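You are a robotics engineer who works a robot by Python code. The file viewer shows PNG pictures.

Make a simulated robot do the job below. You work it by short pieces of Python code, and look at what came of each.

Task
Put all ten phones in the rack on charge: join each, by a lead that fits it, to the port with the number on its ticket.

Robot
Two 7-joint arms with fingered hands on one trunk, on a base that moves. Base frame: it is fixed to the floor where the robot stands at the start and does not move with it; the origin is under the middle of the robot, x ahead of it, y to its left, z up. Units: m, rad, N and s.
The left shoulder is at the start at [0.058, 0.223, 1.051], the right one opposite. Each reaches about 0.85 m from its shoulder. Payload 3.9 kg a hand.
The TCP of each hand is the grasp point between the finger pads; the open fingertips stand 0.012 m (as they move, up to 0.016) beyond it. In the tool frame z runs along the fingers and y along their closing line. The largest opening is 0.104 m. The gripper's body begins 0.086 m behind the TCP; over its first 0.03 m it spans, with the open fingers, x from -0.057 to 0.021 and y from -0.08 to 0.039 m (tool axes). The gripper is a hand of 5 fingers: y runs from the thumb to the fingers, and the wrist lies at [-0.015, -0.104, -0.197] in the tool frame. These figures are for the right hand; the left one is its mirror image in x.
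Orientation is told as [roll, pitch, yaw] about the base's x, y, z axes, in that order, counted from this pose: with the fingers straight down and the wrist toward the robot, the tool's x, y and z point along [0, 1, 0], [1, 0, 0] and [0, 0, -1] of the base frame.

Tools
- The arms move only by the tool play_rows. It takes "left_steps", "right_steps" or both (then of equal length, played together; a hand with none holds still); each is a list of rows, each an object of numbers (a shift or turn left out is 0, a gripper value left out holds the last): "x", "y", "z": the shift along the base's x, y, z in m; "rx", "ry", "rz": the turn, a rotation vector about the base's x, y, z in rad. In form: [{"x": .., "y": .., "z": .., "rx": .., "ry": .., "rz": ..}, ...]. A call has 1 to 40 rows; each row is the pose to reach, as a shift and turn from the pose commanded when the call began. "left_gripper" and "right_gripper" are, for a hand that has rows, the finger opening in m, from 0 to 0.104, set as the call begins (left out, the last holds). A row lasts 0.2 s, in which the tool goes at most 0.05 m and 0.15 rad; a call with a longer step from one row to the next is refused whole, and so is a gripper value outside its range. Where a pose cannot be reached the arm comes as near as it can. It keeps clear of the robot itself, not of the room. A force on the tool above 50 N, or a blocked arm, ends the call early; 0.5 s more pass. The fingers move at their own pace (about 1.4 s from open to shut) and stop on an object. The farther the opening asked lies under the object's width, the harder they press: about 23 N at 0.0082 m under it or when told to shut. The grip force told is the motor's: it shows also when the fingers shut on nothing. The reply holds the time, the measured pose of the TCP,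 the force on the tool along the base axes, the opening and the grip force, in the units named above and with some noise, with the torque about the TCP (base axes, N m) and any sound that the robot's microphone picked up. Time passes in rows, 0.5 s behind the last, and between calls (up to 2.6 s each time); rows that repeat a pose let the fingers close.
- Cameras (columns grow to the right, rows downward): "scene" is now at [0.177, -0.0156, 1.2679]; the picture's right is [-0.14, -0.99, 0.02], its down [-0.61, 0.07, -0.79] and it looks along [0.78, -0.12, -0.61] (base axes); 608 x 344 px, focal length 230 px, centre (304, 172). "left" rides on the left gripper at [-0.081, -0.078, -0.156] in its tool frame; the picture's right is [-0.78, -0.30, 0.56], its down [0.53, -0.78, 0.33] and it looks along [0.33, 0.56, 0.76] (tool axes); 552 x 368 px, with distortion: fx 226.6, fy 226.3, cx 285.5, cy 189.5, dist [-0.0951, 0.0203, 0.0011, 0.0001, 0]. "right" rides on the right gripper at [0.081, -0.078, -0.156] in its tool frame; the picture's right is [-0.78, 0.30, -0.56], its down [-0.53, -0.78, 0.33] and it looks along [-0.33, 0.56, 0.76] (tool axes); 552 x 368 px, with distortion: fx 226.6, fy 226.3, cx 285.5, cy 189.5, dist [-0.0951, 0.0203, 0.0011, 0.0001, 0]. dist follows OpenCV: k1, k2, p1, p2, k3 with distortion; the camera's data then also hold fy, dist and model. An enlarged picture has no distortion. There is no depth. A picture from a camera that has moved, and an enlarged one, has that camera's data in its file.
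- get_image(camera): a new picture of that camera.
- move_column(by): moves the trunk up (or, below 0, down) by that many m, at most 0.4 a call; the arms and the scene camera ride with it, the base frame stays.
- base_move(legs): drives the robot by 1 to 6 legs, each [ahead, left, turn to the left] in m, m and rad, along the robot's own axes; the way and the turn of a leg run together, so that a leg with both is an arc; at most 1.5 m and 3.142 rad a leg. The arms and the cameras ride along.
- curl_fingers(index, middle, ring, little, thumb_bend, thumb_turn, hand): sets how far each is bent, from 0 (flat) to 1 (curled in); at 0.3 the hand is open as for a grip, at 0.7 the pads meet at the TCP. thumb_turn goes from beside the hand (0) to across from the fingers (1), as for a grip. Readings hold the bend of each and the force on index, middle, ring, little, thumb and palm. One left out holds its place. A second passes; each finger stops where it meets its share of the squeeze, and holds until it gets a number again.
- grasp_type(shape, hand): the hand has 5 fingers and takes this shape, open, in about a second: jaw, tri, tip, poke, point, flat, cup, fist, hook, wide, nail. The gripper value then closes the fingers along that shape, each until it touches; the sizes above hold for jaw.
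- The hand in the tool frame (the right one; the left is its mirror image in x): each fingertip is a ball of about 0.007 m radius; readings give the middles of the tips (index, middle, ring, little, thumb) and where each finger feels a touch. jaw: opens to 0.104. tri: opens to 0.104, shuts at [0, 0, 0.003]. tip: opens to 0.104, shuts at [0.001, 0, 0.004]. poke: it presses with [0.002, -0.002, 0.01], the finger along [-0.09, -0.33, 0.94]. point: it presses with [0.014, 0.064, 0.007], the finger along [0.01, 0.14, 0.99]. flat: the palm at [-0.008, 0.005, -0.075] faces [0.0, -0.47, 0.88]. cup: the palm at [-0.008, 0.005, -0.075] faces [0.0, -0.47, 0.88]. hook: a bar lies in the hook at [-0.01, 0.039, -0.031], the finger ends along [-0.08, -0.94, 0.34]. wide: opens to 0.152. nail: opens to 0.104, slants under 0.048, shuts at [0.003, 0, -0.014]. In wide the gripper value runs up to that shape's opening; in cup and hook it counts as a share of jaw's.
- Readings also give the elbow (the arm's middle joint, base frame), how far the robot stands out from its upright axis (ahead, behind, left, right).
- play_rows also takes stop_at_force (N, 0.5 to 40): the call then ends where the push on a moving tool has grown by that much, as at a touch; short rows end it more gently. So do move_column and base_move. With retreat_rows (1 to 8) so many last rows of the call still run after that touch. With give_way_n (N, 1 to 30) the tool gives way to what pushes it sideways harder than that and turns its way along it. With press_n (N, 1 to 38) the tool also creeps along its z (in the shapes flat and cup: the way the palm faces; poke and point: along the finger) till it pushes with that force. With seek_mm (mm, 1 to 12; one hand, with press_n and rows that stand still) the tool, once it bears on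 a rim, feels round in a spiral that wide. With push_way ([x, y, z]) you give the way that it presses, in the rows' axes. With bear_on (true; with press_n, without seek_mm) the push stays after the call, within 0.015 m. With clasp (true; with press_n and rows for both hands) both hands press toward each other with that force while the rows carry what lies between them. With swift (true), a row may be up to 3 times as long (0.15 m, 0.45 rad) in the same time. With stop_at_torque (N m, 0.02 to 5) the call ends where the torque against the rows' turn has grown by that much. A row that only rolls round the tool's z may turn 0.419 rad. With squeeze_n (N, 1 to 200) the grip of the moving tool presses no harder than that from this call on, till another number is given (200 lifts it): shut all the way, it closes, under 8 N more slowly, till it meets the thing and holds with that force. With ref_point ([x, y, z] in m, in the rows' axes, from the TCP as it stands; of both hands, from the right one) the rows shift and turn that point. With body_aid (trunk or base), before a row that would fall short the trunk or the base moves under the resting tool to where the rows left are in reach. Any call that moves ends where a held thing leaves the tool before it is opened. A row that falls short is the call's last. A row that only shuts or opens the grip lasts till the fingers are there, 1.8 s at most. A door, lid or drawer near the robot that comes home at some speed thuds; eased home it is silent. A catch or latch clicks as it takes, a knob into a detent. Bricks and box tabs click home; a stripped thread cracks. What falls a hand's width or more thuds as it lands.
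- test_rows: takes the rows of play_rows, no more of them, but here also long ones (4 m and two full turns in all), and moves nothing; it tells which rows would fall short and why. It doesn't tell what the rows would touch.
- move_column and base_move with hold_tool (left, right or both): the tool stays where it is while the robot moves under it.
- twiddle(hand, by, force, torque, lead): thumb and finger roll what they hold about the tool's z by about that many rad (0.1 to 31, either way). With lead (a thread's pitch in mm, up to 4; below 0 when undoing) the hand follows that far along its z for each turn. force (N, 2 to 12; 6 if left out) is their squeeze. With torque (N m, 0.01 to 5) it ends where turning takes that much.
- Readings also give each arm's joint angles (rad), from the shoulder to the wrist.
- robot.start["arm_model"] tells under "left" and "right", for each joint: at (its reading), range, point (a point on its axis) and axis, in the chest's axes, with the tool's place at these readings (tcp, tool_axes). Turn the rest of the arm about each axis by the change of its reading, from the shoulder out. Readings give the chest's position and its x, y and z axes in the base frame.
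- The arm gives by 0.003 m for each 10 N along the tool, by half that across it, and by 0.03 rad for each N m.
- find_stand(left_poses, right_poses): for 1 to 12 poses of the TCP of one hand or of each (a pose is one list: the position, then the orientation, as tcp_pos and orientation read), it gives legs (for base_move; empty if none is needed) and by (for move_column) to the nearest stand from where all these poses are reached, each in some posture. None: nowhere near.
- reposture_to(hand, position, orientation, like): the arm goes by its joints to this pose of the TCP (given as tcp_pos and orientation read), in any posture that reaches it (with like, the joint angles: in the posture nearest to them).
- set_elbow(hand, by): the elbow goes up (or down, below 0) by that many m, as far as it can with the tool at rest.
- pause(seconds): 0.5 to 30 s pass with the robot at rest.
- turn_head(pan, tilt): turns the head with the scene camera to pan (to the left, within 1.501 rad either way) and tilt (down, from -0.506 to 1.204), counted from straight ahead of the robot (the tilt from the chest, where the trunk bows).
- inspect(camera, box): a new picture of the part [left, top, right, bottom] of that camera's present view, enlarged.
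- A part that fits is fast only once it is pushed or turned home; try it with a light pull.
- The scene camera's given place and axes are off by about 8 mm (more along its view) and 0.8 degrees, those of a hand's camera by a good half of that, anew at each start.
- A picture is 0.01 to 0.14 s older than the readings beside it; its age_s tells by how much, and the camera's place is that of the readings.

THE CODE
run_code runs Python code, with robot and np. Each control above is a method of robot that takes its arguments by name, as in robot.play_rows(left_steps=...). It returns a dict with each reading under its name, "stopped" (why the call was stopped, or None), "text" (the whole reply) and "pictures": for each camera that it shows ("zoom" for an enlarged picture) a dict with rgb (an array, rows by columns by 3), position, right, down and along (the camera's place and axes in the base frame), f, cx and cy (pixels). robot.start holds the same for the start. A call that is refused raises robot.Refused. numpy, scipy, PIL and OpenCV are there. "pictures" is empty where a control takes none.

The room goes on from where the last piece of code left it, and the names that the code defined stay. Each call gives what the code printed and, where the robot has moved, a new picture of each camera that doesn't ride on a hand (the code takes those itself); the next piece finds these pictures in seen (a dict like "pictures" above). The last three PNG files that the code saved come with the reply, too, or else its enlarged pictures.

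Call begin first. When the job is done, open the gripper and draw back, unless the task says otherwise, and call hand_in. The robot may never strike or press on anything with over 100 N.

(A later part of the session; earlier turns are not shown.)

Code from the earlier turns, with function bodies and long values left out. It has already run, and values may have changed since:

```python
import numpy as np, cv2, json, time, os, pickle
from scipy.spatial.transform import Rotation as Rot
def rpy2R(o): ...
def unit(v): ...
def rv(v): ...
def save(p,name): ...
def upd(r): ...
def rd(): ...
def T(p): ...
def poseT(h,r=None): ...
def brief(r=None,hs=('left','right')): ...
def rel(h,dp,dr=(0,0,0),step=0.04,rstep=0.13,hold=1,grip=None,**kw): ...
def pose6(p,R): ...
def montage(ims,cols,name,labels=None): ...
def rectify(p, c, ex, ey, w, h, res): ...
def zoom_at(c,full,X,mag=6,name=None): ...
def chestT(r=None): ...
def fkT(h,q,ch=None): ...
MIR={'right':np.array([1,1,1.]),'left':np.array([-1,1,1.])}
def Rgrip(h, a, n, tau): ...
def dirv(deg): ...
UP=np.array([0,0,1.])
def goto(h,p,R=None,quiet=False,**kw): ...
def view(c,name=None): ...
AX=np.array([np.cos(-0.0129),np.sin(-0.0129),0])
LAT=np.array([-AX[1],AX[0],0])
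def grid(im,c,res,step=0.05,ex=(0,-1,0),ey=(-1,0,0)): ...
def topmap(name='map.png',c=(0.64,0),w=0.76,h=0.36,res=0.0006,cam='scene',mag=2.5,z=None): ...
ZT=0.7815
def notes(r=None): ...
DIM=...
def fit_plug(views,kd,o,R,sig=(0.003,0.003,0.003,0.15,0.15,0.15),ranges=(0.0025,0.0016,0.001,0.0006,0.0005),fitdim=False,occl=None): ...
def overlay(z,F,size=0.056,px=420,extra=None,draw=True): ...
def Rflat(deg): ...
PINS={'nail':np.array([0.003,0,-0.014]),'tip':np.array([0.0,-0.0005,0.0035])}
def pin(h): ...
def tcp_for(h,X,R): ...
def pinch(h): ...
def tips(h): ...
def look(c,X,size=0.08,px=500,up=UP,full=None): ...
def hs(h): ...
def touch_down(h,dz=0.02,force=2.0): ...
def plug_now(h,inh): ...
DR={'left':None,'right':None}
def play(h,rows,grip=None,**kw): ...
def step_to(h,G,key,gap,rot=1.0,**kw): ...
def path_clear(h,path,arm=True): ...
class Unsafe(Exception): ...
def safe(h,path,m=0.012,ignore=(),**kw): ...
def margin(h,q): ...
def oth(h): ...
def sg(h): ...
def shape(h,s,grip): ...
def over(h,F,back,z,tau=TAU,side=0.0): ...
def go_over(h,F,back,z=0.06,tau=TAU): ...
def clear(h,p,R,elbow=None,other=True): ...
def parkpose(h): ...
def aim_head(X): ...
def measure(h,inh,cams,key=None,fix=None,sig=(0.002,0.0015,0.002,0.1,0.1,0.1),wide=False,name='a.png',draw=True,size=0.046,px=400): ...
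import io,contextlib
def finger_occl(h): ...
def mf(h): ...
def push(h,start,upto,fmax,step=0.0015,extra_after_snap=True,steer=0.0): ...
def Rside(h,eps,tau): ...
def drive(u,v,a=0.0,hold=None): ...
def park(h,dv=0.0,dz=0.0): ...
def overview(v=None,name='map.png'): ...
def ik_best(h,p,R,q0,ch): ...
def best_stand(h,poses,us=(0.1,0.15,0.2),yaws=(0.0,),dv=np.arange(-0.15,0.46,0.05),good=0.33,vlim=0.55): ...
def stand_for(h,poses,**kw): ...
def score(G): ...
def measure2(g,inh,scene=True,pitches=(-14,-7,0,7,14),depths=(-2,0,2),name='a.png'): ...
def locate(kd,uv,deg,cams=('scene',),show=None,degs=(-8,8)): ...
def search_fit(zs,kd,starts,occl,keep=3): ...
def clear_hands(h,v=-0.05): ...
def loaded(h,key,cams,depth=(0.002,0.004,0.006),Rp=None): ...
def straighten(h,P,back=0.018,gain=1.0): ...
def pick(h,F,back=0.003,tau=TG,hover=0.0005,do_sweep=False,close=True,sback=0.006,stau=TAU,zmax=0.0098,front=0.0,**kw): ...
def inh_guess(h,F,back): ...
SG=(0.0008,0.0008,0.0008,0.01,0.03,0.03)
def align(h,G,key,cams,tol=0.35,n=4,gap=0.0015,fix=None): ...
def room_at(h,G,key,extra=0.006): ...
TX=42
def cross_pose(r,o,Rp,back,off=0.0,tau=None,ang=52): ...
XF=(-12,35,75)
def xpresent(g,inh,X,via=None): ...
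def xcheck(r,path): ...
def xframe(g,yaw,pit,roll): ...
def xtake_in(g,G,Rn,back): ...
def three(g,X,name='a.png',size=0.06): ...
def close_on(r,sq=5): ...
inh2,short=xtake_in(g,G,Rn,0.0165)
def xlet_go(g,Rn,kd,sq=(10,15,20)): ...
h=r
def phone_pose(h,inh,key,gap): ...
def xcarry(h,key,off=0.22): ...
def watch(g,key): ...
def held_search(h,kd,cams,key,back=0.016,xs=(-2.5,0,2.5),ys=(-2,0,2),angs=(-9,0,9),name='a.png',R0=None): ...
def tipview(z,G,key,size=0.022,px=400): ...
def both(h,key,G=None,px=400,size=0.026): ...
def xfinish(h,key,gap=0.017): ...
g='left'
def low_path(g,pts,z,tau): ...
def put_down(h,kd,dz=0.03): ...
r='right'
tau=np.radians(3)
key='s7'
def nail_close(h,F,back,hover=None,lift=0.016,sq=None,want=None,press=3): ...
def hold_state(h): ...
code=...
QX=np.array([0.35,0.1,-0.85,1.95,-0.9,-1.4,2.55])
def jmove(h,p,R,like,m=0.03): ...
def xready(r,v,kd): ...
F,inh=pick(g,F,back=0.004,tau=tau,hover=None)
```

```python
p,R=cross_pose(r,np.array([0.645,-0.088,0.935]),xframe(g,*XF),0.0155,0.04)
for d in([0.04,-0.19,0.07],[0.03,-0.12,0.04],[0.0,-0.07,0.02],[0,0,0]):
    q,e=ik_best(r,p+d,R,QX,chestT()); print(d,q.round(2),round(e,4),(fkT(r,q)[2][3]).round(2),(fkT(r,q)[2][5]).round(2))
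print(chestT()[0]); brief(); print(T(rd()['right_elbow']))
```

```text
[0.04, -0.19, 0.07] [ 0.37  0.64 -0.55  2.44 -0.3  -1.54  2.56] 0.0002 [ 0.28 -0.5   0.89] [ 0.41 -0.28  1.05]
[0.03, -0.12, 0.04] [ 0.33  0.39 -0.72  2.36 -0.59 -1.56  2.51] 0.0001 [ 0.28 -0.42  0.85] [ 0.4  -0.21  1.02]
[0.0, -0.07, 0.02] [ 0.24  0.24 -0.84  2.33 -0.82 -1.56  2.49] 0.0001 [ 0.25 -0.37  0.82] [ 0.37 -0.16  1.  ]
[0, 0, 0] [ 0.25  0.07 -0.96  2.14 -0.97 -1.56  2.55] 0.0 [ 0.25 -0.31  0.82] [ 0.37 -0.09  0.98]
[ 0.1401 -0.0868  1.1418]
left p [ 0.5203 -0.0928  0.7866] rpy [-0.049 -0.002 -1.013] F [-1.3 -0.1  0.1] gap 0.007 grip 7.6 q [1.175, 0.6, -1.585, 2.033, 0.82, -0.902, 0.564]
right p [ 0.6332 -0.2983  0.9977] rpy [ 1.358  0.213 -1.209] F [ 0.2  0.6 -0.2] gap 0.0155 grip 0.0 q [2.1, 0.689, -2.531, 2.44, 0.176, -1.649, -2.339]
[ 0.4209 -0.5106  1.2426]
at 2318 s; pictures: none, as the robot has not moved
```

```python
qp=np.array([0.9,1.2,-0.7,2.05,1.6,-0.8,0.5]); pp=np.array([0.6085,-0.4077,1.0504]); Rr=rpy2R([0.496,-0.304,0.105])
q1,e=ik_best(r,pp,Rr,qp,chestT()); print(q1.round(2),e)
jmove(r,pp,Rr,qp); hold_state(g)
o=np.array([0.645,-0.088,0.935]); p,R=cross_pose(r,o,xframe(g,*XF),0.0155,0.04)
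for via in([],[(np.array([0.62,-0.26,0.98]),Rside(r,30,36))],[(np.array([0.63,-0.24,0.97]),Rside(r,10,25))]):
    w,e,q=path_clear(r,via+[(p+[0.01,-0.07,0.02],R),(p,R)]); print(round(e,4),q.round(2))
```

```text
[ 1.38  1.6  -1.19  2.02  1.82 -0.63  0.33] 1.7930652814022675e-08
jmove [1.531, 1.602, -1.346, 2.033, 1.799, -0.634, 0.351] 
left gap 0.007 [6.0, 5.8] [[-0.9, 4.0, -11.1], [-2.3, -6.9, -11.9]] [[-3.3, 9.9, -14.2], [-2.5, -11.9, -15.0]]
0.0 [ 0.78  0.28 -1.44  2.13 -0.58 -1.99  3.  ]
0.0001 [ 0.46  0.19 -1.15  2.13 -0.83 -1.76  2.72]
0.0 [ 0.65  0.26 -1.32  2.13 -0.69 -1.91  2.88]
at 2322 s; pictures: scene
```

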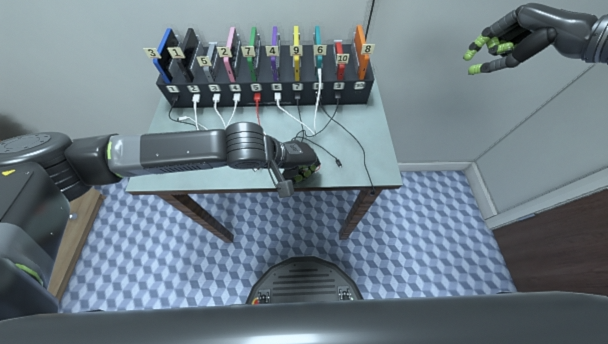

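```python
code='''
def xmeet(g,inh,back,off=0.04):
    r=oth(g); P=plug_now(g,inh); p,R=cross_pose(r,P['o'],P['R'],back,off); gap=DIM[inh['kd']][2]+0.0075
    if rd()[r+'_shape']!='tip' or abs(rd()[r+'_finger_gap']-gap)>0.003: shape(r,'tip',gap)
    if np.linalg.norm(poseT(r)[0]-p)>0.12: safe(r,[(P['o']+[-0.025,sg(r)*0.17,0.045],Rside(r,30,36))],hold=0)
    path=([(p+[0.005,sg(r)*0.07,0.02],R)] if np.linalg.norm(poseT(r)[0]-p)>0.03 else [])+[(p,R)]
    w=xcheck(r,path); print('hands',w,rd()[r+'_joint angles'])
    if min(w)[0]<0.008: raise Unsafe('hands too near')
    safe(r,path,ignore=('other',),hold=2)
'''
open('/workdir/runs/start0/lib81.py','w').write(code); exec(code)
aim_head([0.645,-0.088,0.935]); xpresent(g,inh,[0.645,-0.088,0.935]); hold_state(g); xmeet(g,inh,0.0155); brief()
G=measure2(g,inh,pitches=(-12,0,12),depths=(-2,0,2)); hold_state(g)
```

```text
left gap 0.0063 [5.3, 5.1] [[-0.9, 3.7, -9.1], [-0.6, -7.2, -9.3]] [[-3.9, 9.0, -13.8], [-4.1, -11.9, -14.3]]
hands [(0.0608, 14, 10), (0.0248, 14, 9)] [0.424, 1.227, -0.695, 2.196, 0.817, -0.253, 3.03]
left p [ 0.6424 -0.0944  0.9308] rpy [-1.26   0.916  0.656] F [ 0.4  0.3 -0.4] gap 0.0057 grip 7.5 q [0.654, 0.445, -0.756, 2.079, 0.548, -1.251, 2.627]
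right p [ 0.5928 -0.1047  0.9278] rpy [ 1.357  0.217 -1.217] F [0.2 1.1 1.1] gap 0.0155 grip 0.0 q [0.302, 0.096, -1.016, 2.126, -0.942, -1.618, 2.599]
  fix left [ 1.1  0.2 -0.   0.9 -0.2 -0.9] n 5 worst 0.05
  fix right [-0.4 -0.4 -0.3  0.1  0.3 -0.3] n 4 worst 0.04
plug shift [-1.2 -1.4 -0.8] [-11.8   4.7  -1.1] [(40, 43), (20, 29), (20, 21)] giver pinch [-3.3 -0.   6.8]
left gap 0.0057 [5.9, 5.7] [[1.6, 4.4, -7.1], [-0.4, -6.8, -9.0]] [[-3.9, 9.0, -13.8], [-2.9, -11.9, -13.8]]
at 2338 s; pictures: scene, a.png
```

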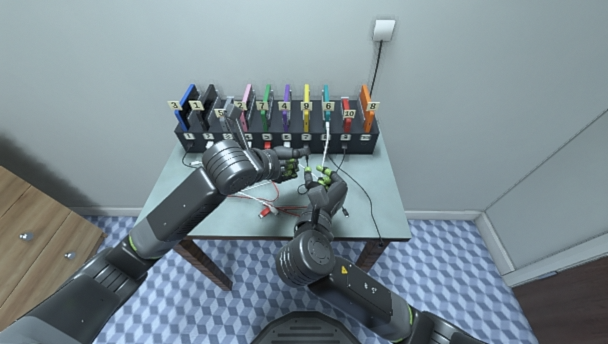

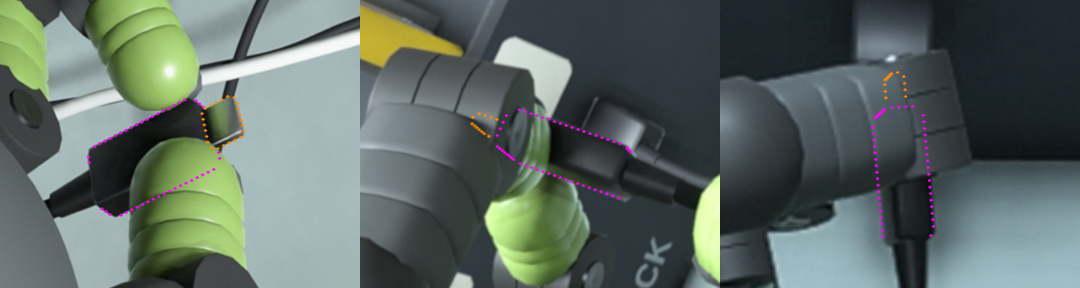

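```python
code='''
def xhand(g,G,inh,back,dz=-0.0005):
    r=oth(g); Rn=DR[g][1]@inh['R']; w=Rot.from_matrix(Rn.T@G['R']).as_rotvec(); Rn=Rn@rv([0.3*w[0],min(0,w[1])*0.7+max(0,w[1])*0.2,0.7*w[2]])
    inh2,short=xtake_in(g,dict(G,o=G['o']+Rn[:,2]*dz),Rn,back)
    if short>0.002: three(g,G['o']-G['R'][:,0]*0.012); raise Unsafe('hands meet early')
    off=close_on(r); three(g,G['o']-G['R'][:,0]*0.012,'b.png')
    if None in off or min(rd()[r+'_finger forces'][0],rd()[r+'_finger forces'][4])<2 or max(np.hypot(o[0],o[2]) for o in off)>0.004 or rd()[r+'_finger_gap']>0.006: raise Unsafe('doubtful hold')
    xlet_go(g,Rn,G['kd']); return inh2
def to_phone(h,inh,key,gap=0.03,back=0.015):
    g=oth(h); p,R=parkpose(g); safe(g,[(p+[0,sg(g)*0.12,0.04],R)],m=0.005,hold=0)
    xcarry(h,key); p,R=phone_pose(h,inh,key,gap)
    safe(h,[(p+[-0.03,0,0.008],R),(p,R)],step=0.015,rstep=0.09,hold=2,m=0.004); print(rd()[h+'_joint angles'],mf(h).round(1)); hold_state(h)
    watch(g,key); return held_search(h,inh['kd'],[h,g],key,back=back)
'''
open('/workdir/runs/start0/lib82.py','w').write(code); exec(code)
inh2=xhand(g,G,inh,0.0148); h=r; inh=inh2
G=to_phone(h,inh,key)
```

```text
hands [(0.0142, 10, 9), (0.0016, 0, 9)]
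in place [ 0.2 -0.6  0.1] [6.3, 6.0] [None, None, None, None, [0.0004, -0.0261, -0.004]] 
receiver closed 0.0013 [5.1, 5.2] [-0.1  0.2 -0. ] contact-centre [[0.1, -6.1, 0.0], [0.0, 7.0, -0.1]] giver [4.6, 5.1] 
Traceback (most recent call last):
  File "code228", line 16, in <module>
    inh2=xhand(g,G,inh,0.0148); h=r; inh=inh2
Unsafe: doubtful hold
at 2346 s; pictures: scene, b.png
```

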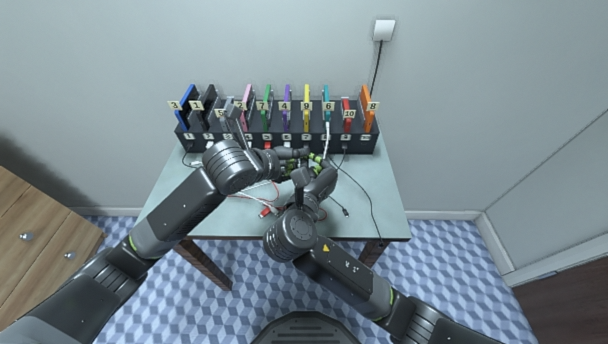

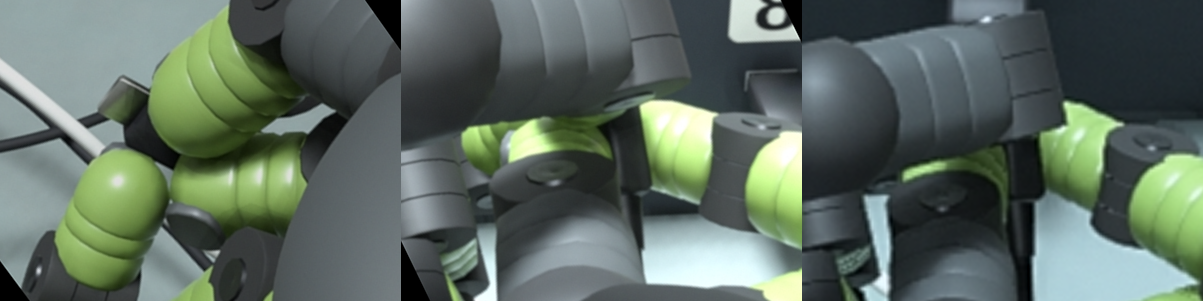

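```python
s=open('/workdir/runs/start0/lib82.py').read().replace("for o in off)>0.004","for o in off)>3.8"); open('/workdir/runs/start0/lib82.py','w').write(s); exec(s)
Rn=DR[g][1]@inh['R']; xlet_go(g,Rn,'M'); h=r
Rl=Rgrip(h,AX,UP,np.radians(TX)).T@np.array([AX,UP,np.cross(AX,UP)]).T; inh=dict(o=pin(h)+Rl[:,0]*0.015,R=Rl,kd='M')
G=to_phone(h,inh,key)
```

```text
held 0.0004 [19.1, 19.0] contact-centre [[-1.5, -3.3, -0.4], [0.6, 5.6, -1.0]] [[1.9, 6.5, 4.5], [0.5, -8.7, 3.3]] 
base [0.1501 0.0304 0.0015] 
base [0.1494 0.1327 0.0025] 
[0.707, 0.22, -0.571, 1.772, -0.429, -1.929, 2.07] [0.5 0.5 0.1]
right gap 0.0009 [19.0, 19.1] [[1.3, 2.7, 4.1], [1.1, -2.9, 4.0]] [[1.7, 6.7, 4.1], [0.7, -7.6, 2.2]]
search [(37, 39), (36, 44)] pinch in plug [-14.1  -0.3  -1.5]
  tip-socket mm (in,left,up) [-28.71   0.17  -1.95] rot deg (roll,pitch,yaw) [1.4 3.3 7.1]
at 2371 s; pictures: scene, a.png
```

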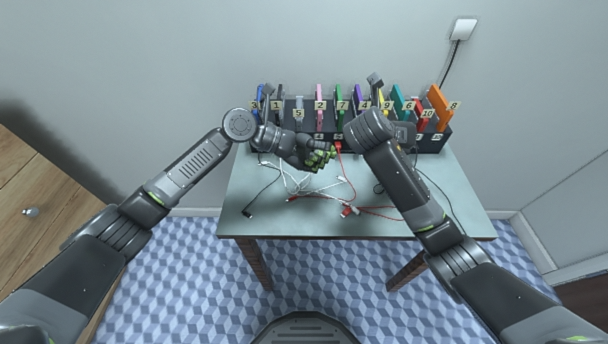

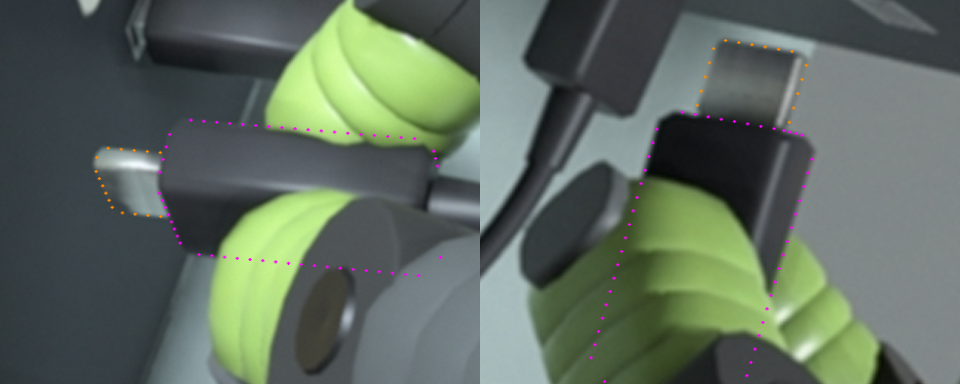

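```python
code='''
def xenter(h,G,key,fmax=5.5):
    g=oth(h); d=room_at(h,G,key)
    if min([v[0] for k,v in d.items() if k!='phones']+[1])<0.003: raise Unsafe('no room')
    step_to(h,G,key,0.008,rot=1.0); G=measure(h,G['inh'],[h,g],key,sig=SG,name=None)
    G=align(h,G,key,[h,g],tol=0.22,gap=0.002); ims=[tipview(z,G,key,0.026) for z in G['zs']]; e,w=G['err']
    if max(abs(e[1]),abs(e[2]))>0.5 or score(G)<0.35*sum(n for i,n in G['inl']): montage(ims,2,'a.png'); raise Unsafe('not aligned')
    step_to(h,G,key,0.0005,rot=0.0,hold=1); res=push(h,-0.0005,0.012,fmax,step=0.001)
    montage(ims+both(h,key),4,'a.png'); return G,res
def xseat(h,key,back=0.015,fmax=(8.5,10,11.5),Rp=None):
    g=oth(h); snap=False; ims=[]
    for fm in fmax:
        P=loaded(h,key,[h,g],depth=(0.001,0.0025,0.004),Rp=Rp); e,w=P['err']; ims+=both(h,key,P)
        if e[0]<0.8: print('not entered'); break
        if max(abs(w[1]),abs(w[2]))>2.0: straighten(h,P,back,1.1)
        if 'snap' in notes(): snap=True; break
        tot,snap,st=push(h,0,0.005,fm,step=0.001)
        if snap or st: break
    montage(ims[-2:]+both(h,key),4,'b.png'); return snap
'''
open('/workdir/runs/start0/lib83.py','w').write(code); exec(code)
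G,res=xenter(h,G,key); snap=res[1] or (not res[2] and xseat(h,key)); print(snap)
```

```text
seated room {'rack': (0.025, 0), 'phones': (-0.002, 0), 'tickets': (0.006, 0), 's8': (0.022, 5), 'other': (0.012, 12)} q [ 0.8   0.14 -0.59  1.53 -0.52 -1.87  2.19] 0.0
  fix right [ 0.2 -0.1 -0.8 -0.3  0.5  0.2] n 5 worst 0.03
  fix left [ 1.9 -0.4  0.6  0.   0.2 -0.4] n 5 worst 0.04
plug shift [ 0.1 -0.2  0.1] [-0.3  0.5 -0.1] [(39, 42), (37, 40)] pinch in plug [-14.2  -0.1  -1.7]
  tip-socket mm (in,left,up) [-7.78  1.07  0.07] rot deg (roll,pitch,yaw) [-0.2 -0.1  0.9]
  fix right [ 1.3  1.2  0.2  0.3 -0.   0.5] n 5 worst 0.06
  fix left [ 2.1 -0.6  0.3 -0.2  0.4 -0.7] n 5 worst 0.07
plug shift [-0.  -0.1  0. ] [-0.1 -0.1 -0.5] [(36, 37), (41, 42)] pinch in plug [-14.1  -0.1  -1.7]
  tip-socket mm (in,left,up) [-3.02 -0.31 -1.3 ] rot deg (roll,pitch,yaw) [-0.3  0.6 -0.2]
  fix right [ 1.   0.4 -0.6  0.2  0.3 -0.4] n 5 worst 0.04
  fix left [ 1.9 -0.4  0.7  0.   0.2 -0.5] n 5 worst 0.05
plug shift [-0.   0.1 -0. ] [-0.  -0.5 -0.1] [(35, 37), (40, 40)] pinch in plug [-14.1  -0.2  -1.6]
  tip-socket mm (in,left,up) [-1.9  -0.26  0.88] rot deg (roll,pitch,yaw) [-0.3  0.6 -0.6]
  fix right [-1.2  0.6 -0.7  0.7  0.2 -0.8] n 5 worst 0.02
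  fix left [ 2.  -0.5  0.4 -0.3  0.3 -0.6] n 5 worst 0.07
plug shift [ 0.1 -0.1  0.1] [-0.1  0.3  0.3] [(37, 38), (40, 41)] pinch in plug [-14.2  -0.   -1.7]
  tip-socket mm (in,left,up) [-1.87 -0.07 -0.52] rot deg (roll,pitch,yaw) [-0.4  0.4 -0.4]
  fix right [0.4 0.4 0.5 0.3 0.1 0.3] n 5 worst 0.04
  fix left [ 2.  -0.4  0.7  0.1  0.2 -0.5] n 5 worst 0.04
plug shift [-0.1  0.2 -0.1] [-0.1  0.   0.1] [(37, 38), (38, 40)] pinch in plug [-14.2  -0.2  -1.6]
  tip-socket mm (in,left,up) [-2.01  0.14  0.4 ] rot deg (roll,pitch,yaw) [-0.5  0.3 -0.3]
NOT SETTLED
push  0.5:[-0.7, -0.3, -0.1]  1.5:[-1.6, -0.1, -0.2]  2.5:[-2.9, -0.6, -0.2]  3.5:[-4.7, -0.5, -0.1]  4.5:[-5.8, -0.6, -0.3]
  fix right [ 0.3  0.1 -0.5 -0.4  0.1  0.2] n 4 worst 0.06
  fix left [1.5 0.2 1.3 0.3 0.2 0.4] n 4 worst 0.07
  tip-socket mm (in,left,up) [1.56 1.57 0.74] rot deg (roll,pitch,yaw) [-4.5 -0.9  6.9]
  fit [(23, 29), (30, 31)]
straighten by [0.  2.5 0.3] [-6.2 -2.3 -0.7] 
push  1.0:[-6.4, -2.6, -0.6]  2.0:[-7.3, -2.3, -0.7]  3.0:[-7.6, -1.2, -0.2]  4.0:[-6.4, -1.7, -0.3] heard: snap
True
at 2387 s; pictures: scene, a.png, b.png
```

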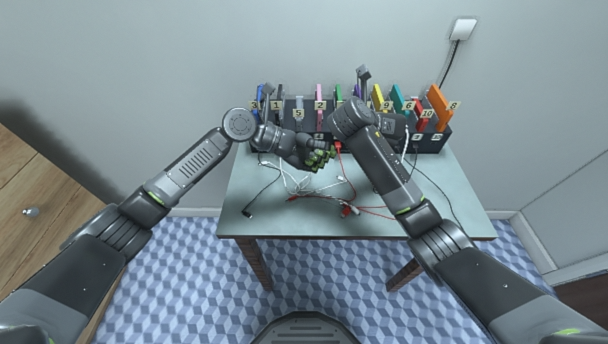

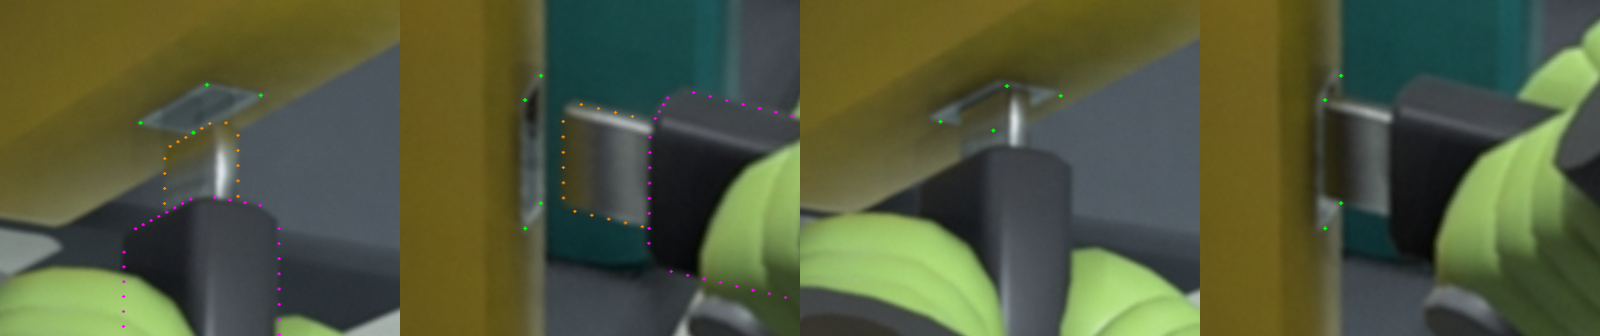

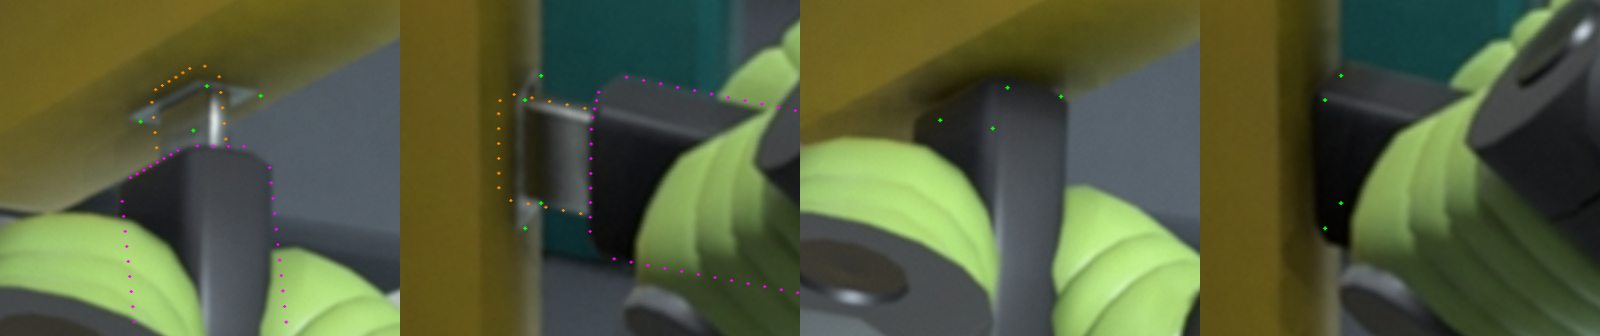

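```python
code='''
def align(h,G,key,cams,tol=0.35,n=5,gap=0.0015,fix=None):
    step_to(h,G,key,gap+0.001,rot=0.9)
    for i in range(n):
        with contextlib.redirect_stdout(io.StringIO()): G=measure(h,G['inh'],cams,key,name=None,sig=SG,fix=fix)
        e,w=G['err']; print('  align',e.round(2),w.round(1),G['inl'])
        if max(abs(e[1]),abs(e[2]))<tol and abs(w).max()<3: break
        if i==n-1: print('NOT SETTLED'); break
        if abs(w).max()>2.5: step_to(h,G,key,gap,rot=0.6)
        else: rel(h,(-AX*(e[0]/1000+gap)-0.65*(LAT*e[1]+UP*e[2])/1000),step=0.01,hold=2)
    return G
def xseat(h,key,back=0.015,fmax=(9,10.5,12),Rp=None):
    g=oth(h); snap=False; ims=[]
    for i,fm in enumerate(fmax):
        P=loaded(h,key,[h,g],depth=(0.001,0.0025,0.004),Rp=Rp); e,w=P['err']; ims+=both(h,key,P)
        if e[0]<0.8: print('not entered'); break
        if i and max(abs(w[1]),abs(w[2]))>2.0: straighten(h,P,back,0.7)
        if 'snap' in notes(): snap=True; break
        tot,snap,st=push(h,0,0.006,fm,step=0.001)
        if snap or st: break
    montage(ims[-2:]+both(h,key),4,'b.png'); return snap
def ease(h):
    for i in range(3):
        f=mf(h); f=f-AX*(f@AX)
        if np.linalg.norm(f)<0.9: break
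        rel(h,np.clip(f,-3,3)*0.0006,step=0.001,hold=3)
    print('eased',mf(h).round(1))
'''
open('/workdir/runs/start0/lib84.py','w').write(code); exec(code)
ease(h); xfinish(h,key); clear_hands(h,v=-0.05); overview();
```

```text
eased [-4.1 -0.5 -0.5]
pushed 5.4 pull [-4.5 -3.8 -1.7  0.   1.3  2.1 -0.6 -2. ] 
[-0.   0.1  0.2] 
base [ 0.1493 -0.0516 -0.0035]
at 2417 s; pictures: scene, a.png, map.png
```

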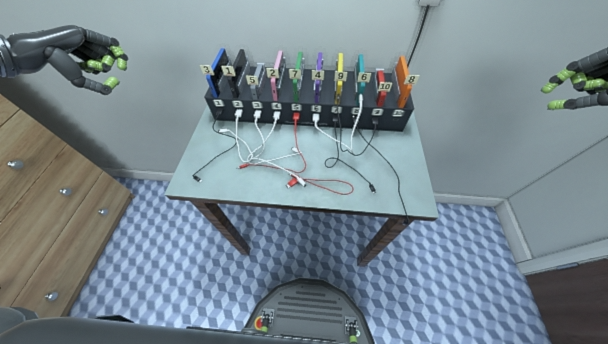

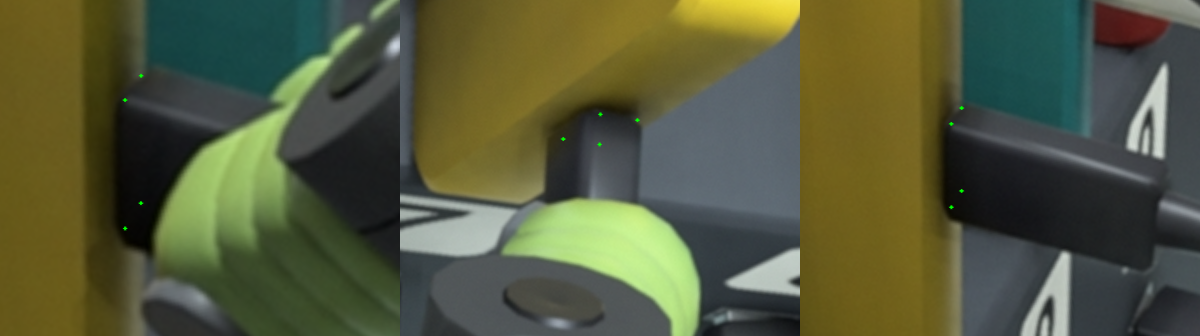

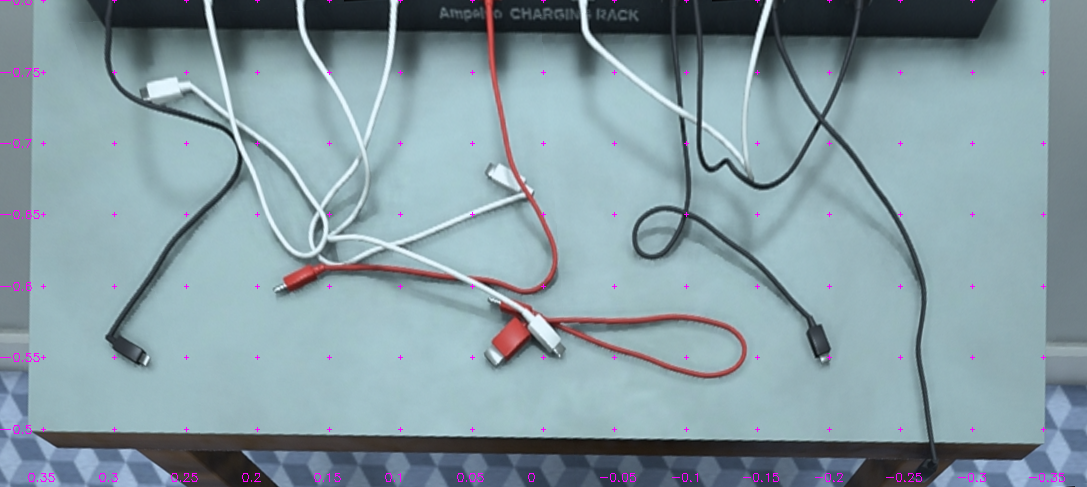

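```python
drive(0.15,0.1); aim_head([0.66,0.14,0.8])
save(topmap(None,c=(0.665,0.14),w=0.36,h=0.26,res=0.0003),'a.png')
c=np.array([0.645,0.15,ZT+0.008]); save(grid(rectify(zoom_at('scene',view('scene'),c,6),c,[0,-1,0],[-1,0,0],0.12,0.1,0.00014),c,0.00014,0.02),'b.png')
```

```text
base [0.1455 0.1023 0.0035]
at 2421 s; pictures: scene, a.png, b.png
```

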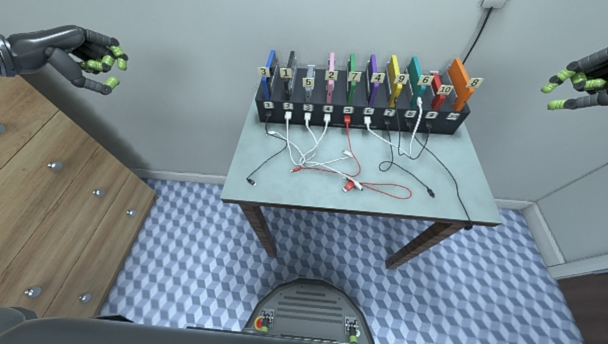

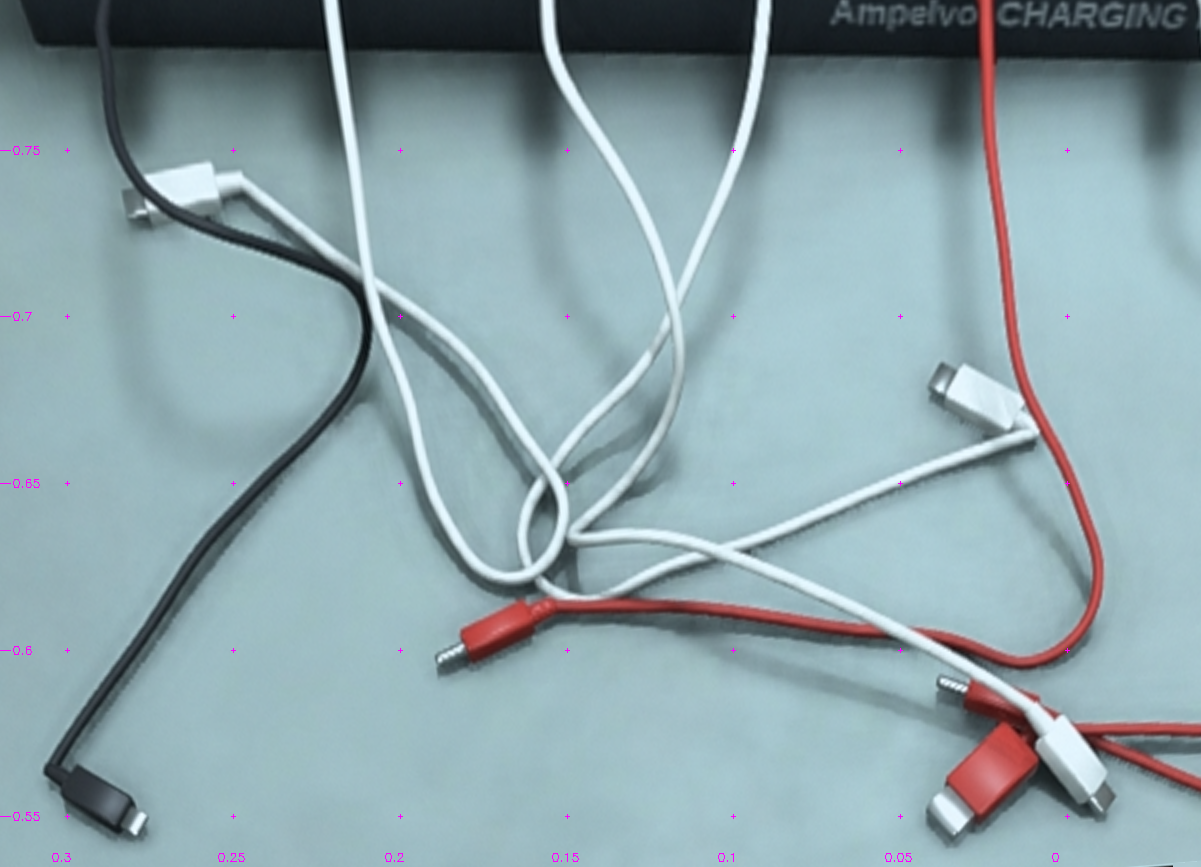

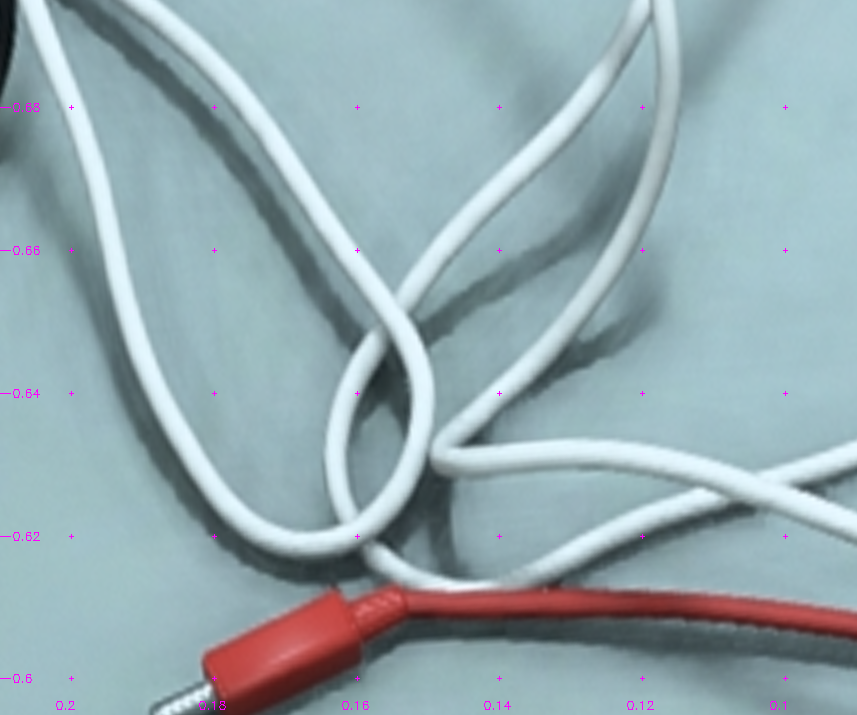

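```python
g='left'; r='right'; key='s1'; aim_head([0.56,0,0.8]); tau=np.radians(3)
F=locate('C',(0.558,-0.008),-147,show='a.png')
stand_for(g,[over(g,F,0.004,0.01,tau)])
F,inh=pick(g,F,back=0.004,tau=tau,hover=None,do_sweep=True,sback=0.003,stau=0.1,wide=0.06,close=False)
```

```text
C [ 0.5585 -0.0079  0.7847] -143.5 [(59, 85)]
stand [0.146 0.102 0.004] margin 0.6
refit -136.9 [(48, 70)] moved [ 0.2 -0.5 -0.1] 
sweep at tips z 8.3 9.6
refit -140.4 [(50, 74)] moved [ 0.5  1.  -0. ] 
line up [-0.3 -0.6  0. ] [(40, 57)] -146.7
nails down, tips z 8.1 10.1 None
at 2447 s; pictures: scene, a.png, p.png
```

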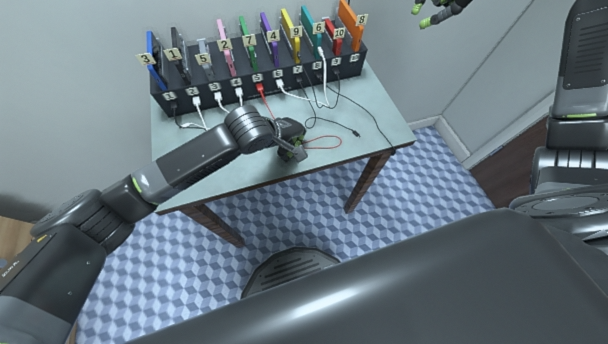

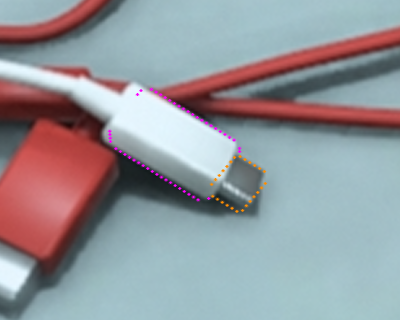

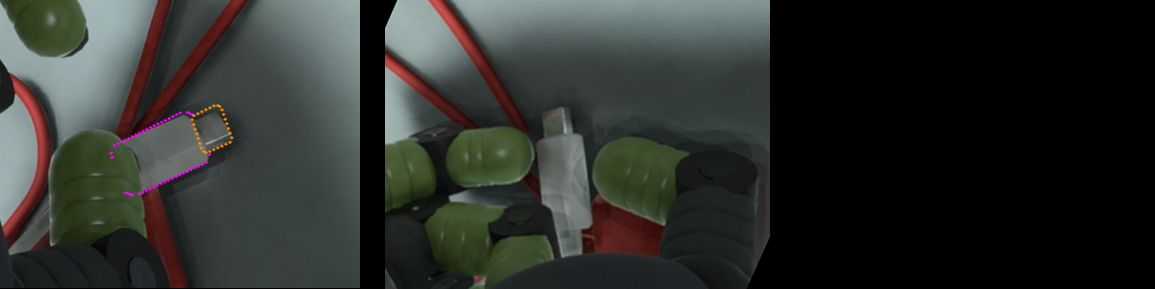

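```python
inh=nail_close(g,F,0.004,hover=0.0008); ims=[look(g,pinch(g),0.07,px=400,up=dirv(F['deg']))[0]]
save(ims[0],'p.png')
```

```text
closed 0.0038 [1.9, 1.7] [[-2.9, 2.2, -11.6], [-2.9, -5.0, -15.9]] [ 0.2 -0.4  0.7]
lifted 12 0.0035 [4.5, 3.9] [[-3.4, 1.9, -13.1], [-3.0, -4.1, -15.6]] [[-4.6, 6.9, -13.6], [-3.1, -9.7, -15.7]]
at 2453 s; pictures: scene, p.png
```

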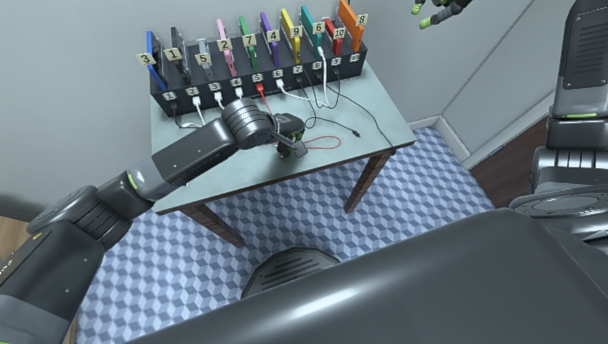

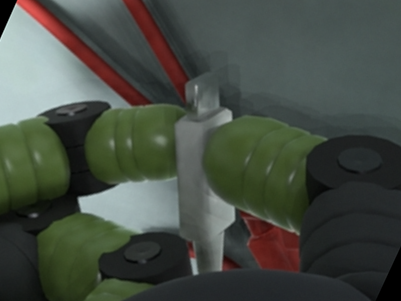

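```python
safe(g,low_path(g,[(0.54,0.02,-155),(0.525,0.09,-170),(0.53,0.135,-170)],0.035,tau)+low_path(g,[(0.53,0.135,-170)],0.02,tau),m=0.004,step=0.015,hold=2); hold_state(g)
touch_down(g,0.02,1.5); a,b=tips(g); print('tips z',(a[2]-ZT)*1000,(b[2]-ZT)*1000); im=look(g,pinch(g),0.07,px=400,up=dirv(-170))[0]
rel(g,UP*0.0005,hold=0); play(g,[{}]*6,grip=0.02,squeeze_n=3); rel(g,UP*0.04,step=0.01,hold=2)
montage([im,look(g,[0.535,0.135,ZT],0.07,px=400,up=dirv(-170))[0],look('scene',[0.535,0.135,ZT],0.07,px=400)[0]],3,'p.png');
```

```text
left gap 0.0035 [4.5, 3.6] [[-4.1, 2.1, -12.8], [-2.9, -3.9, -16.5]] [[-4.6, 6.9, -13.6], [-3.1, -9.7, -15.7]]
tips z 4.8207091579824946 7.071930697274076
at 2462 s; pictures: scene, p.png
```

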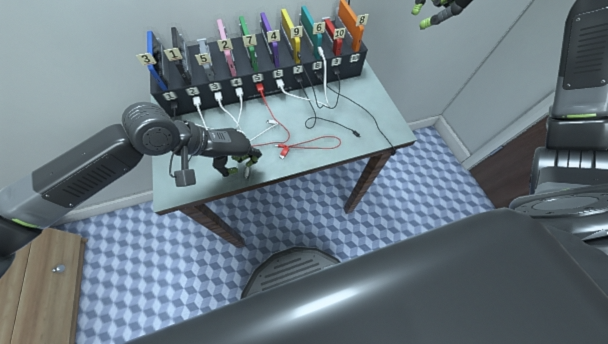

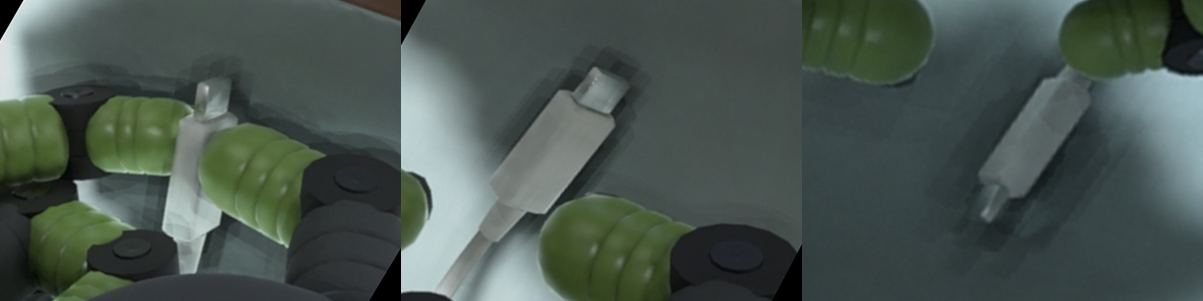

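```python
code='''
def Redge(deg): return Rflat(deg)@rv([np.pi/2,0,0])
def edge_search(zs,kd,uv,deg,occl=None,r=0.003,degs=(0,)):
    f=lambda uv,deg,rg:fit_plug(zs,kd,[uv[0],uv[1],ZT+DIM[kd][1]/2],Redge(deg),sig=(0.004,0.0004,0.004,0.02,0.15,0.02),occl=occl,ranges=rg); hd=lambda G:np.degrees(np.arctan2(G['R'][1,0],G['R'][0,0]))
    res=[f([uv[0]+du,uv[1]+dv],deg+dd,(0.002,0.0012)) for dd in degs for du in(-r,0,r) for dv in(-r,0,r)]
    res.sort(key=lambda G:-G['st']); G=max([f(G['o'][:2],hd(G),(0.001,0.0007)) for G in res[:3]],key=lambda G:G['st']); G['deg']=round(hd(G),1); G['zs']=zs; print('edge',G['o'],G['deg'],G['inl']); return G
'''
open('/workdir/runs/start0/lib85.py','w').write(code); exec(code)
rel(g,UP*0.04,hold=0); park(g,0.2,0.05); aim_head([0.54,0.14,0.8])
E=edge_search([zoom_at('scene',view('scene'),[0.533,0.14,ZT],6)],'C',(0.529,0.143),160,degs=(-10,0,10)); save(overlay(E['zs'][0],E,0.06,px=500),'a.png')
t36=np.radians(36)
for hh in('right','left'): print(hh,best_stand(hh,[over(hh,E,0.0155,0.008,t36)]),{k:(round(v[0],3),v[1]) for k,v in clear(hh,*over(hh,E,0.0155,0.008,t36),other=False).items() if v[0]<0.04})
```

```text
edge [0.5259 0.1383 0.7871] 161.3 [(38, 44)]
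right (array([0.146, 0.102, 0.004]), 0.79) {'table': (0.0, 0)}
left (array([0.146, 0.102, 0.004]), 0.38) {'table': (-0.004, 8), 'phones': (0.039, 12)}
at 2468 s; pictures: scene, a.png
```

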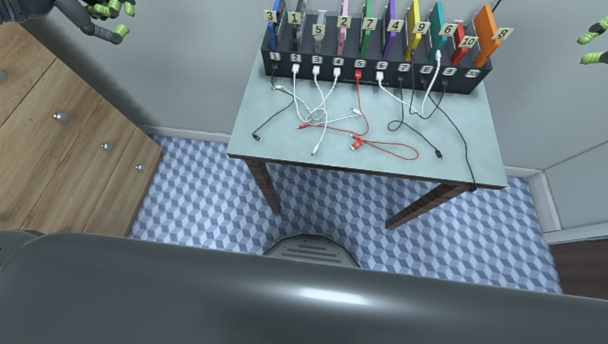

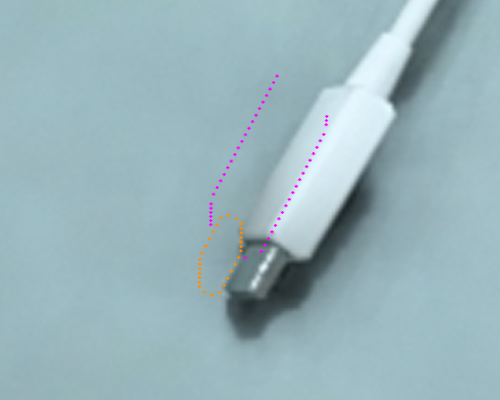

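```python
E=edge_search(E['zs'],'C',(0.526,0.132),152,degs=(-6,0,6)); ims=[overlay(E['zs'][0],E,0.06,px=450)]
h='right'; shape(h,'tip',0.016); go_over(h,E,0.0155,0.05,t36)
E2=edge_search([zoom_at(h,view(h),E['o'],5)],'C',E['o'][:2],E['deg'],finger_occl(h),0.002); ims.append(overlay(E2['zs'][0],E2,0.06,px=450)); montage(ims,2,'a.png');
```

```text
edge [0.5224 0.1343 0.7871] 157.3 [(75, 88)]
edge [0.5205 0.1314 0.7871] 146.4 [(27, 32)]
at 2473 s; pictures: scene, a.png
```

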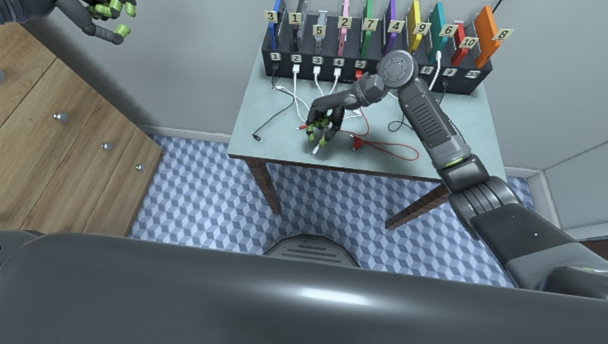

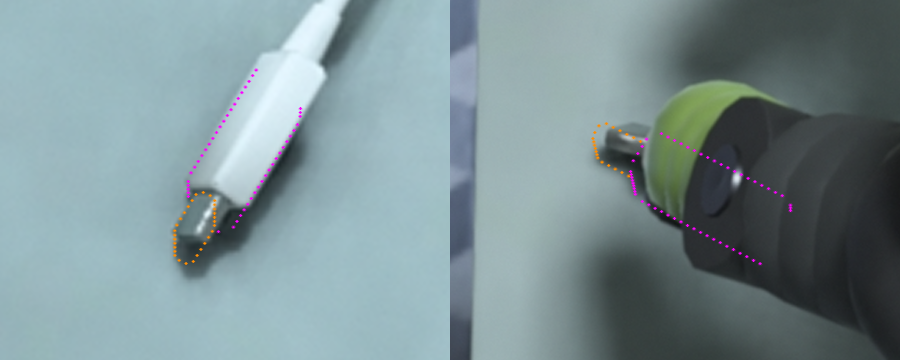

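```python
a=dirv(E['deg']); rel(h,-a*0.035+UP*0.01,step=0.02,hold=2)
zs=[zoom_at('scene',view('scene'),E['o'],6),zoom_at(h,view(h),E['o'],6)]
st=[(E['o']+[dx,dy,dz],Rflat(153)@rv([0,np.radians(p),0])@rv([np.radians(ro),0,0])) for p in(0,12,24) for ro in(60,90,120) for dx,dy in((0,0),(0.002,-0.002)) for dz in(-0.001,0.002)]
H=search_fit(zs,'C',st,finger_occl(h),keep=5); print(H['o'],(H['o'][2]-ZT)*1000,H['inl'],'heading',np.degrees(np.arctan2(H['R'][1,0],H['R'][0,0])),'pitch',np.degrees(np.arcsin(H['R'][2,0])),'y axis',H['R'][:,1].round(2))
montage([overlay(z,H,0.06,px=500) for z in zs],2,'a.png');
```

```text
[0.5252 0.1336 0.7869] 5.381733986673742 [(77, 87), (74, 81)] heading 153.8892048278739 pitch -15.574408946868791 y axis [-0.44 -0.39  0.81]
at 2474 s; pictures: scene, a.png
```

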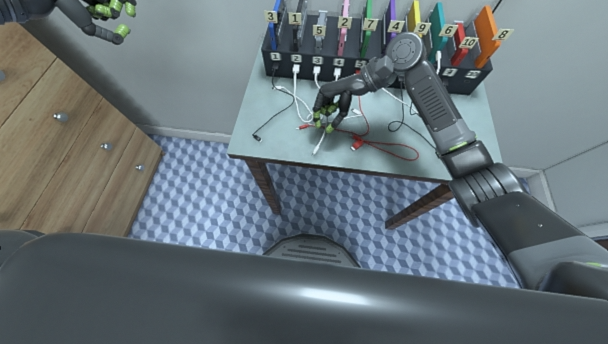

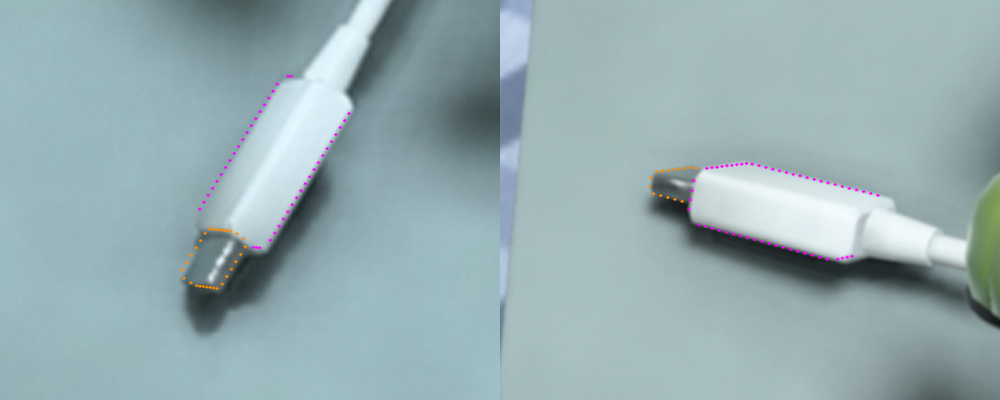

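```python
code='''
def direct(h,H,back=0.0155,maxroll=8,zmin=0.0097):
    x=H['R'][:,0]; y=H['R'][:,1]*np.sign(H['R'][2,1]); up=unit(UP-x*x[2]); ang=np.arctan2(np.cross(up,y)@x,up@y); n=rv(x*np.clip(ang,-np.radians(maxroll),np.radians(maxroll)))@up
    R=Rgrip(h,x,n,np.radians(TX)); X=H['o']-x*back; X[2]=max(X[2],ZT+zmin); p=tcp_for(h,X,R); print('roll',np.degrees(ang).round(),'pinch height',(X[2]-ZT).round(4))
    safe(h,[(p+UP*0.02,R)],m=0.003,hold=2,step=0.02)
    zs=[zoom_at('scene',view('scene'),H['o'],6),zoom_at(h,view(h),H['o'],6)]; H2=fit_plug(zs[1:],H['kd'],H['o'],H['R'],sig=(0.001,0.001,0.001,0.01,0.01,0.01),ranges=(0.0016,0.001),occl=finger_occl(h))
    d=H2['o']-H['o']; d[2]=0; print('check',(d*1000).round(1),H2['inl']); goto(h,p+UP*0.004,R,step=0.006,hold=2); rel(h,-UP*0.004,step=0.001,hold=2,stop_at_force=2)
    a,b=tips(h); print('tips z %.1f %.1f'%((a[2]-ZT)*1000,(b[2]-ZT)*1000),rd().get(h+'_touch'),notes()); im=look(h,X,0.06,px=400,up=x)[0]
    off=close_on(h); r=rel(h,UP*0.012,step=0.004,hold=2)
    for s in(10,15,20):
        if not r['stopped']: r=play(h,[{}]*4,squeeze_n=s)
    hold_state(h); montage([im,look(h,pinch(h),0.06,px=400,up=x)[0],look('scene',pinch(h),0.07,px=400)[0]],3,'p.png')
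def inh_nom(h,kd,back=0.015):
    Rl=Rgrip(h,AX,UP,np.radians(TX)).T@np.array([AX,UP,np.cross(AX,UP)]).T; return dict(o=PINS['tip']*MIR[h]+Rl[:,0]*back,R=Rl,kd=kd)
'''
open('/workdir/runs/start0/lib86.py','w').write(code); exec(code)
direct(h,H)
```

```text
roll -33.0 pinch height 0.0097
check [ 0.1 -0.4  0. ] [(46, 57)]
tips z 12.9 9.3 None stopped in row 6 (right hand): the force on the tool changed by as much as was asked; the commanded pose now lies on the row's line, as far along as the tool got
receiver closed 0.0 [7.7, 8.0] [ 0.  -0.2  1.8] contact-centre [[-0.2, -5.0, -0.3], [-1.3, 5.3, 0.2]] giver [0.0, 0.0] 
right gap 0.0 [0.0, 0.0] [None, None] [[1.6, 0.6, 2.8], [-7.2, -3.6, 2.6]]
at 2485 s; pictures: scene, p.png
```

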